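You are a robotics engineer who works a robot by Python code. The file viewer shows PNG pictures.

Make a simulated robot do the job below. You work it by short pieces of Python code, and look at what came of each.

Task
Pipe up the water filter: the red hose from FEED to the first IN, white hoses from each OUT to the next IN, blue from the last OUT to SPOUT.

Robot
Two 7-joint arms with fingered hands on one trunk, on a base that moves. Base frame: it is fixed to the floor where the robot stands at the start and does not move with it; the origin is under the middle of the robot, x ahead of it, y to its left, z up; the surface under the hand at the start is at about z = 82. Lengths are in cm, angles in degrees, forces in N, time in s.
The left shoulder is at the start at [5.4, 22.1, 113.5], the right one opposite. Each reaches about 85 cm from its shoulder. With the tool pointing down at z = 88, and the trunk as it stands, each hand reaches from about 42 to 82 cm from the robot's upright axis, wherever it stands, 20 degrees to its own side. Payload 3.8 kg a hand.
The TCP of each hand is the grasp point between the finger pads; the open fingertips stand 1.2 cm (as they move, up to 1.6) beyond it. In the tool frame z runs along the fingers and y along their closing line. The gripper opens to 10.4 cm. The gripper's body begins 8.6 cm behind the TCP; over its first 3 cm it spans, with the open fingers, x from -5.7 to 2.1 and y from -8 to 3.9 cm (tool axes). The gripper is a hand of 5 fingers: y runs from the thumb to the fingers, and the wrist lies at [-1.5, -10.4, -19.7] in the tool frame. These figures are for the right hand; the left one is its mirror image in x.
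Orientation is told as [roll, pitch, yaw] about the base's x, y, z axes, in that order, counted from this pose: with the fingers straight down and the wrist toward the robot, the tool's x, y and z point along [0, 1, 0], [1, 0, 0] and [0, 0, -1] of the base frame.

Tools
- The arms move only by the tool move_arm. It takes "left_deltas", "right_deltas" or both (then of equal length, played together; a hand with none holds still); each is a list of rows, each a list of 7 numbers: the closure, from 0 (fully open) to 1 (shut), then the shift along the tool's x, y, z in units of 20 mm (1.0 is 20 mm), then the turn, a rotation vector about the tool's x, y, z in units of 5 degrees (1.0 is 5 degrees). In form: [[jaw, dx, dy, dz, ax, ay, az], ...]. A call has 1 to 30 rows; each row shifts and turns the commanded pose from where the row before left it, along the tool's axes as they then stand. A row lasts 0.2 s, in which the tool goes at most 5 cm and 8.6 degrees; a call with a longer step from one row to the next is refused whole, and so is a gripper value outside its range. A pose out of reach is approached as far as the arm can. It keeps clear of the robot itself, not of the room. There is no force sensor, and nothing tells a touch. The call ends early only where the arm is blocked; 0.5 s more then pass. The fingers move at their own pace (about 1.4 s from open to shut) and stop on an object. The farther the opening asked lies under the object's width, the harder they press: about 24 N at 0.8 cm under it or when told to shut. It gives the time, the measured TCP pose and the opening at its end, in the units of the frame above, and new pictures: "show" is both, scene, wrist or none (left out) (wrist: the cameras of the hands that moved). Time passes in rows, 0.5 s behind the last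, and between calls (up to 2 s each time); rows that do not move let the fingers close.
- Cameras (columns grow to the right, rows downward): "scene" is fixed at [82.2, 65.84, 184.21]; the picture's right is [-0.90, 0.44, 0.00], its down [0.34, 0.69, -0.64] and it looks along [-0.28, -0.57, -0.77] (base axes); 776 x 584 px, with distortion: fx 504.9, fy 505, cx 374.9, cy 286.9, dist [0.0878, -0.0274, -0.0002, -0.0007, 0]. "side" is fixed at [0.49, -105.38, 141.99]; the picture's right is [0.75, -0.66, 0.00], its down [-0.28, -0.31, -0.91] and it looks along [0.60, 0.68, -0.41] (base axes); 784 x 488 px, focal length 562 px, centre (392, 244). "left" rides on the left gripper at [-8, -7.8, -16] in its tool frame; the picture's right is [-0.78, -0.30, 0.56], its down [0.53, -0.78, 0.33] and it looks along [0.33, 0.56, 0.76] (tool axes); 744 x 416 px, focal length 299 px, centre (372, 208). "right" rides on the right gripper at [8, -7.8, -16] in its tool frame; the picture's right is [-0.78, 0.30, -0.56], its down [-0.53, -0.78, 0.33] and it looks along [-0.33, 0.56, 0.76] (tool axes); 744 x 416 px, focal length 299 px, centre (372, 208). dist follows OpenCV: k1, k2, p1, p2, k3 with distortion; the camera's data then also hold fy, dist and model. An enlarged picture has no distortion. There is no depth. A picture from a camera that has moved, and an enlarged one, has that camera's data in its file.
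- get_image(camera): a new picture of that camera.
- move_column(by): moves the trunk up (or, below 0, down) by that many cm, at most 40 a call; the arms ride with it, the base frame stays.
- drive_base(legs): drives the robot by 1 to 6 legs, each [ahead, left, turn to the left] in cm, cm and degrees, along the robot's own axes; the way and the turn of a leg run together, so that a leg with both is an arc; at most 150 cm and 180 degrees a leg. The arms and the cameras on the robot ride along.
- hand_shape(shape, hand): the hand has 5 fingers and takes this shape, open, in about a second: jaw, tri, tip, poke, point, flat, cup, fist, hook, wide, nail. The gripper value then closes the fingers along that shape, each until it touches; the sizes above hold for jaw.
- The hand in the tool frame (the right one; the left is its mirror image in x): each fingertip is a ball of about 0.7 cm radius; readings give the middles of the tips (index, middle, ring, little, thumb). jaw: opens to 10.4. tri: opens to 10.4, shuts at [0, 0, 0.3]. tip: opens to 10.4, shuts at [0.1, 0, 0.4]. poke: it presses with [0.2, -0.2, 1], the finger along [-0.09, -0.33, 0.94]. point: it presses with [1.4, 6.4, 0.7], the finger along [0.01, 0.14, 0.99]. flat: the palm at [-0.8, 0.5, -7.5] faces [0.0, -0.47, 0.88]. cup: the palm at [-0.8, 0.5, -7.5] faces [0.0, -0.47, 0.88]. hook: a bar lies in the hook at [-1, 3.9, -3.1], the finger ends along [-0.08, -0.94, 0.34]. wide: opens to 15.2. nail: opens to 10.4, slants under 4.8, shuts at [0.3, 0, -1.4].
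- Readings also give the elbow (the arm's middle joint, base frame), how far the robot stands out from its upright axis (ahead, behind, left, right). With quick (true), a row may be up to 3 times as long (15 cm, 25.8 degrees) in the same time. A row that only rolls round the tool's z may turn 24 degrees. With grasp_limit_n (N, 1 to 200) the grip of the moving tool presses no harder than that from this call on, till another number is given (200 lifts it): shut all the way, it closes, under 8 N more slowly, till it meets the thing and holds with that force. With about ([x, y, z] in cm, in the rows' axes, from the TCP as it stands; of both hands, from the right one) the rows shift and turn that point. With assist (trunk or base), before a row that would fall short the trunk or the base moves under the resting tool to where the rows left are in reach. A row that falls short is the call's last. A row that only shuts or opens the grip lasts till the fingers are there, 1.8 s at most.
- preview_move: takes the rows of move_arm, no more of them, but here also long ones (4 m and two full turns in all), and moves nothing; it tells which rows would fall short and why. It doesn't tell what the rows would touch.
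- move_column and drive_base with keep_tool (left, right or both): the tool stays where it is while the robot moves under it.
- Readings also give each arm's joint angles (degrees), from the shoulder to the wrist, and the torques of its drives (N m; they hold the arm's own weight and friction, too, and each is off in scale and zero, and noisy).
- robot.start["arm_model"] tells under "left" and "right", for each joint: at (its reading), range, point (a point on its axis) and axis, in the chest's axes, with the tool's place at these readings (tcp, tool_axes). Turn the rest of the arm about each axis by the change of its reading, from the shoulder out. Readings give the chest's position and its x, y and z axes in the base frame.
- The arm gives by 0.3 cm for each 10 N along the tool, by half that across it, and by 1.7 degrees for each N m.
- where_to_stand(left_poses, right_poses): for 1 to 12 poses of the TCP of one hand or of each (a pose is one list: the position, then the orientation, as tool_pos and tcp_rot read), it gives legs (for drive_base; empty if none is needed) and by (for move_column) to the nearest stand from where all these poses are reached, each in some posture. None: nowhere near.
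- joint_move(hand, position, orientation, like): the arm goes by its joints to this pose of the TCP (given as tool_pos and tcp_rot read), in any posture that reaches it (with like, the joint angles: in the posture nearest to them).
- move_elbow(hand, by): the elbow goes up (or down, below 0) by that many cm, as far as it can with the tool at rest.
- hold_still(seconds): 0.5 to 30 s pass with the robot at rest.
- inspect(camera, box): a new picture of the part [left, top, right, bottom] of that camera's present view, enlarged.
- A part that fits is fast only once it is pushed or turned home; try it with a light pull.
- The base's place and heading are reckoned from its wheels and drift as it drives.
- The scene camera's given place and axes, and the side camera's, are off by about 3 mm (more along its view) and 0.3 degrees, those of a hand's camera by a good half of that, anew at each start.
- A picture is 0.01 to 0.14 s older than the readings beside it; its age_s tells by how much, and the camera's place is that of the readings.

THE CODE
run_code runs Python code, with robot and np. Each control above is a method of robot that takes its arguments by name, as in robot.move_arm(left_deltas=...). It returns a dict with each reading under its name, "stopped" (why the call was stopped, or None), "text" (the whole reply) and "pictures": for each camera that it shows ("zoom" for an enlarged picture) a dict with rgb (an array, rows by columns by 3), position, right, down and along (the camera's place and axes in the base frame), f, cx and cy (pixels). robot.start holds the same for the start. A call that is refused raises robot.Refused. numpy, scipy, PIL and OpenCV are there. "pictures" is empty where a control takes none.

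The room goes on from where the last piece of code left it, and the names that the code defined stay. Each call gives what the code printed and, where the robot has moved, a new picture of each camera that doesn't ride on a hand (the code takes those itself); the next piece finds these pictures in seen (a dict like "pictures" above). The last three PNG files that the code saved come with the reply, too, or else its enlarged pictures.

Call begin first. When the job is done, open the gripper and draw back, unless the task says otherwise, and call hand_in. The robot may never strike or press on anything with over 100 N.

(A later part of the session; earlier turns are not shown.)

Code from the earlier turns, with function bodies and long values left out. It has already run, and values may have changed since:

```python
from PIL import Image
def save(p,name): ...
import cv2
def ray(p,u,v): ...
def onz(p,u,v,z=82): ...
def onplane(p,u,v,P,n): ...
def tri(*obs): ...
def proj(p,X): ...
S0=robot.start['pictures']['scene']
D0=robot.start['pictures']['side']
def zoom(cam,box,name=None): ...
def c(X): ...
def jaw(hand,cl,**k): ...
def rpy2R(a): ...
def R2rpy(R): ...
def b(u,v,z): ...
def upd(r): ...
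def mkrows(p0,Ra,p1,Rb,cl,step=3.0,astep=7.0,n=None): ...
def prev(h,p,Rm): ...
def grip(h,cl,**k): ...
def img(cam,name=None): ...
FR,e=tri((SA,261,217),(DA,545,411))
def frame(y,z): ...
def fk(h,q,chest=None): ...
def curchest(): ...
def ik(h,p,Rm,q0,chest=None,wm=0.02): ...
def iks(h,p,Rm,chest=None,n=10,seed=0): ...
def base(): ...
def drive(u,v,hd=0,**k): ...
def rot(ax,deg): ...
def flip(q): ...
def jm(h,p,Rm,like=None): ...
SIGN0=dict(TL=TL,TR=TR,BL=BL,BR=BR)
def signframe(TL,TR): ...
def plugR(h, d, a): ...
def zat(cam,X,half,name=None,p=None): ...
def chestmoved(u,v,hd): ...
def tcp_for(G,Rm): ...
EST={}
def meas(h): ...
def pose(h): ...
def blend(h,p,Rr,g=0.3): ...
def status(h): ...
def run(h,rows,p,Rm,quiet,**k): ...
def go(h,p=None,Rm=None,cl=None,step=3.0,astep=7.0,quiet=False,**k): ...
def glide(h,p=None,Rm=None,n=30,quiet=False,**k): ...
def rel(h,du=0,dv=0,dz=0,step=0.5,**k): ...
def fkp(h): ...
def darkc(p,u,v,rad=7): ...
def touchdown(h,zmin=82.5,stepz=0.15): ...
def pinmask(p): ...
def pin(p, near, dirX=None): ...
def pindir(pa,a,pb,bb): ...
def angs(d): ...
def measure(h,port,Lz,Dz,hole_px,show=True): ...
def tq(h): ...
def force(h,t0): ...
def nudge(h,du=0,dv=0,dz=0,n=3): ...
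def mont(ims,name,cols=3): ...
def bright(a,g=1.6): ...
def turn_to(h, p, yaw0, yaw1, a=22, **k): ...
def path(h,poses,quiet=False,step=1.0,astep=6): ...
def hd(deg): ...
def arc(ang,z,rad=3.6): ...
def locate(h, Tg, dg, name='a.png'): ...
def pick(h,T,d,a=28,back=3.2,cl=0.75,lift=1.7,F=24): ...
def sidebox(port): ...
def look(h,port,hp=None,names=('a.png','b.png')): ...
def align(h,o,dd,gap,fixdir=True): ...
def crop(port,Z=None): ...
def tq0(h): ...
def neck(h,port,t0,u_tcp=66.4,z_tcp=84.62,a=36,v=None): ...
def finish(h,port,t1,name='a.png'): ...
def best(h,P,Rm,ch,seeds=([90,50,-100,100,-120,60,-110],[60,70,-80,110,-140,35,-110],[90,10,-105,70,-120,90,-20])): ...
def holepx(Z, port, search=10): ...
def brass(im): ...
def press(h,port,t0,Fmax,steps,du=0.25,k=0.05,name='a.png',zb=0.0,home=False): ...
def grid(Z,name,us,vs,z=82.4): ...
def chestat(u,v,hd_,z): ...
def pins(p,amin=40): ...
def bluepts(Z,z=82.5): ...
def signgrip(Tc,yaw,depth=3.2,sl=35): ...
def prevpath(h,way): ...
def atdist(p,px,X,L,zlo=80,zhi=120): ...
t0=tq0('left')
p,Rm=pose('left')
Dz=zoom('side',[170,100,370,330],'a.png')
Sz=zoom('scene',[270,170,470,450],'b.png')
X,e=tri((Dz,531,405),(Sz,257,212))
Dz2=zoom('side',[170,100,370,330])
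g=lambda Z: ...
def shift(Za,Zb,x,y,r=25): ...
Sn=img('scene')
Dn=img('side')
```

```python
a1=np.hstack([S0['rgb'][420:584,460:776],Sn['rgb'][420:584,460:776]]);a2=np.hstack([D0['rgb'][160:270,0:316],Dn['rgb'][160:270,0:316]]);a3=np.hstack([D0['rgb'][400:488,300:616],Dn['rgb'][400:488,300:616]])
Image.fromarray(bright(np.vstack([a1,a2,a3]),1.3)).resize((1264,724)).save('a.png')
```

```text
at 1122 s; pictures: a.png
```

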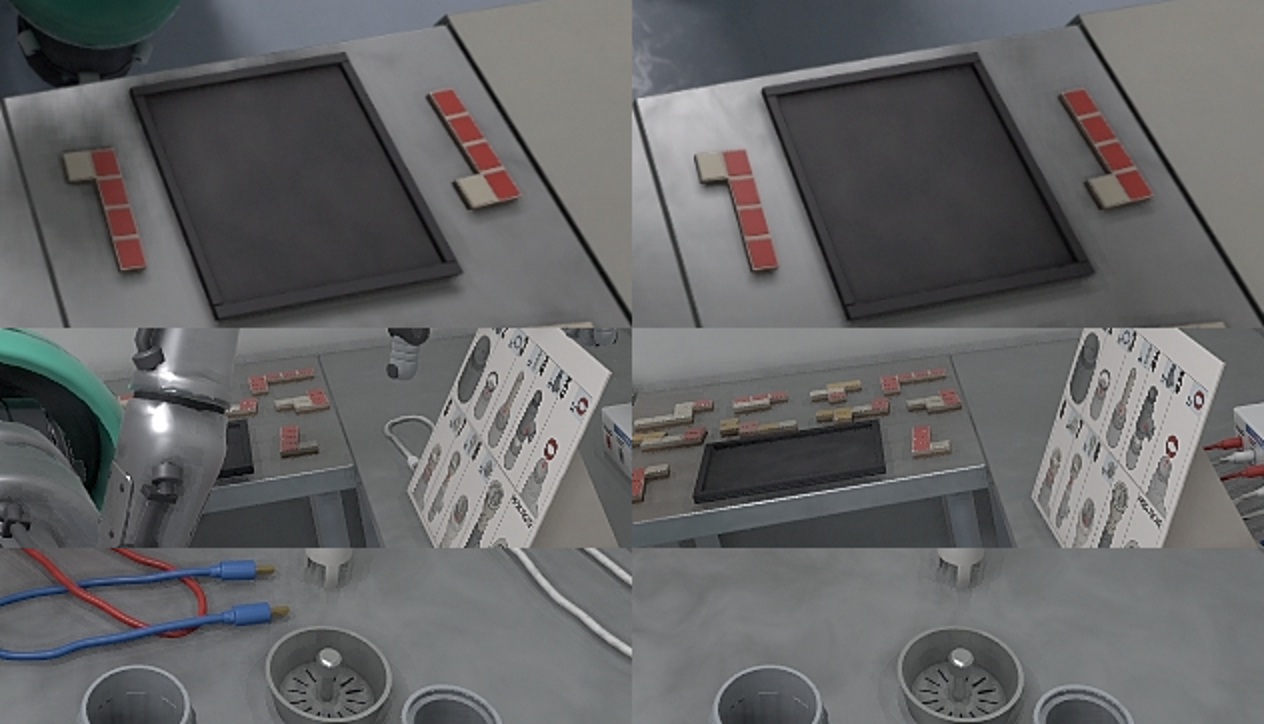

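Request:
hand_in()

```text
Handed in.
```

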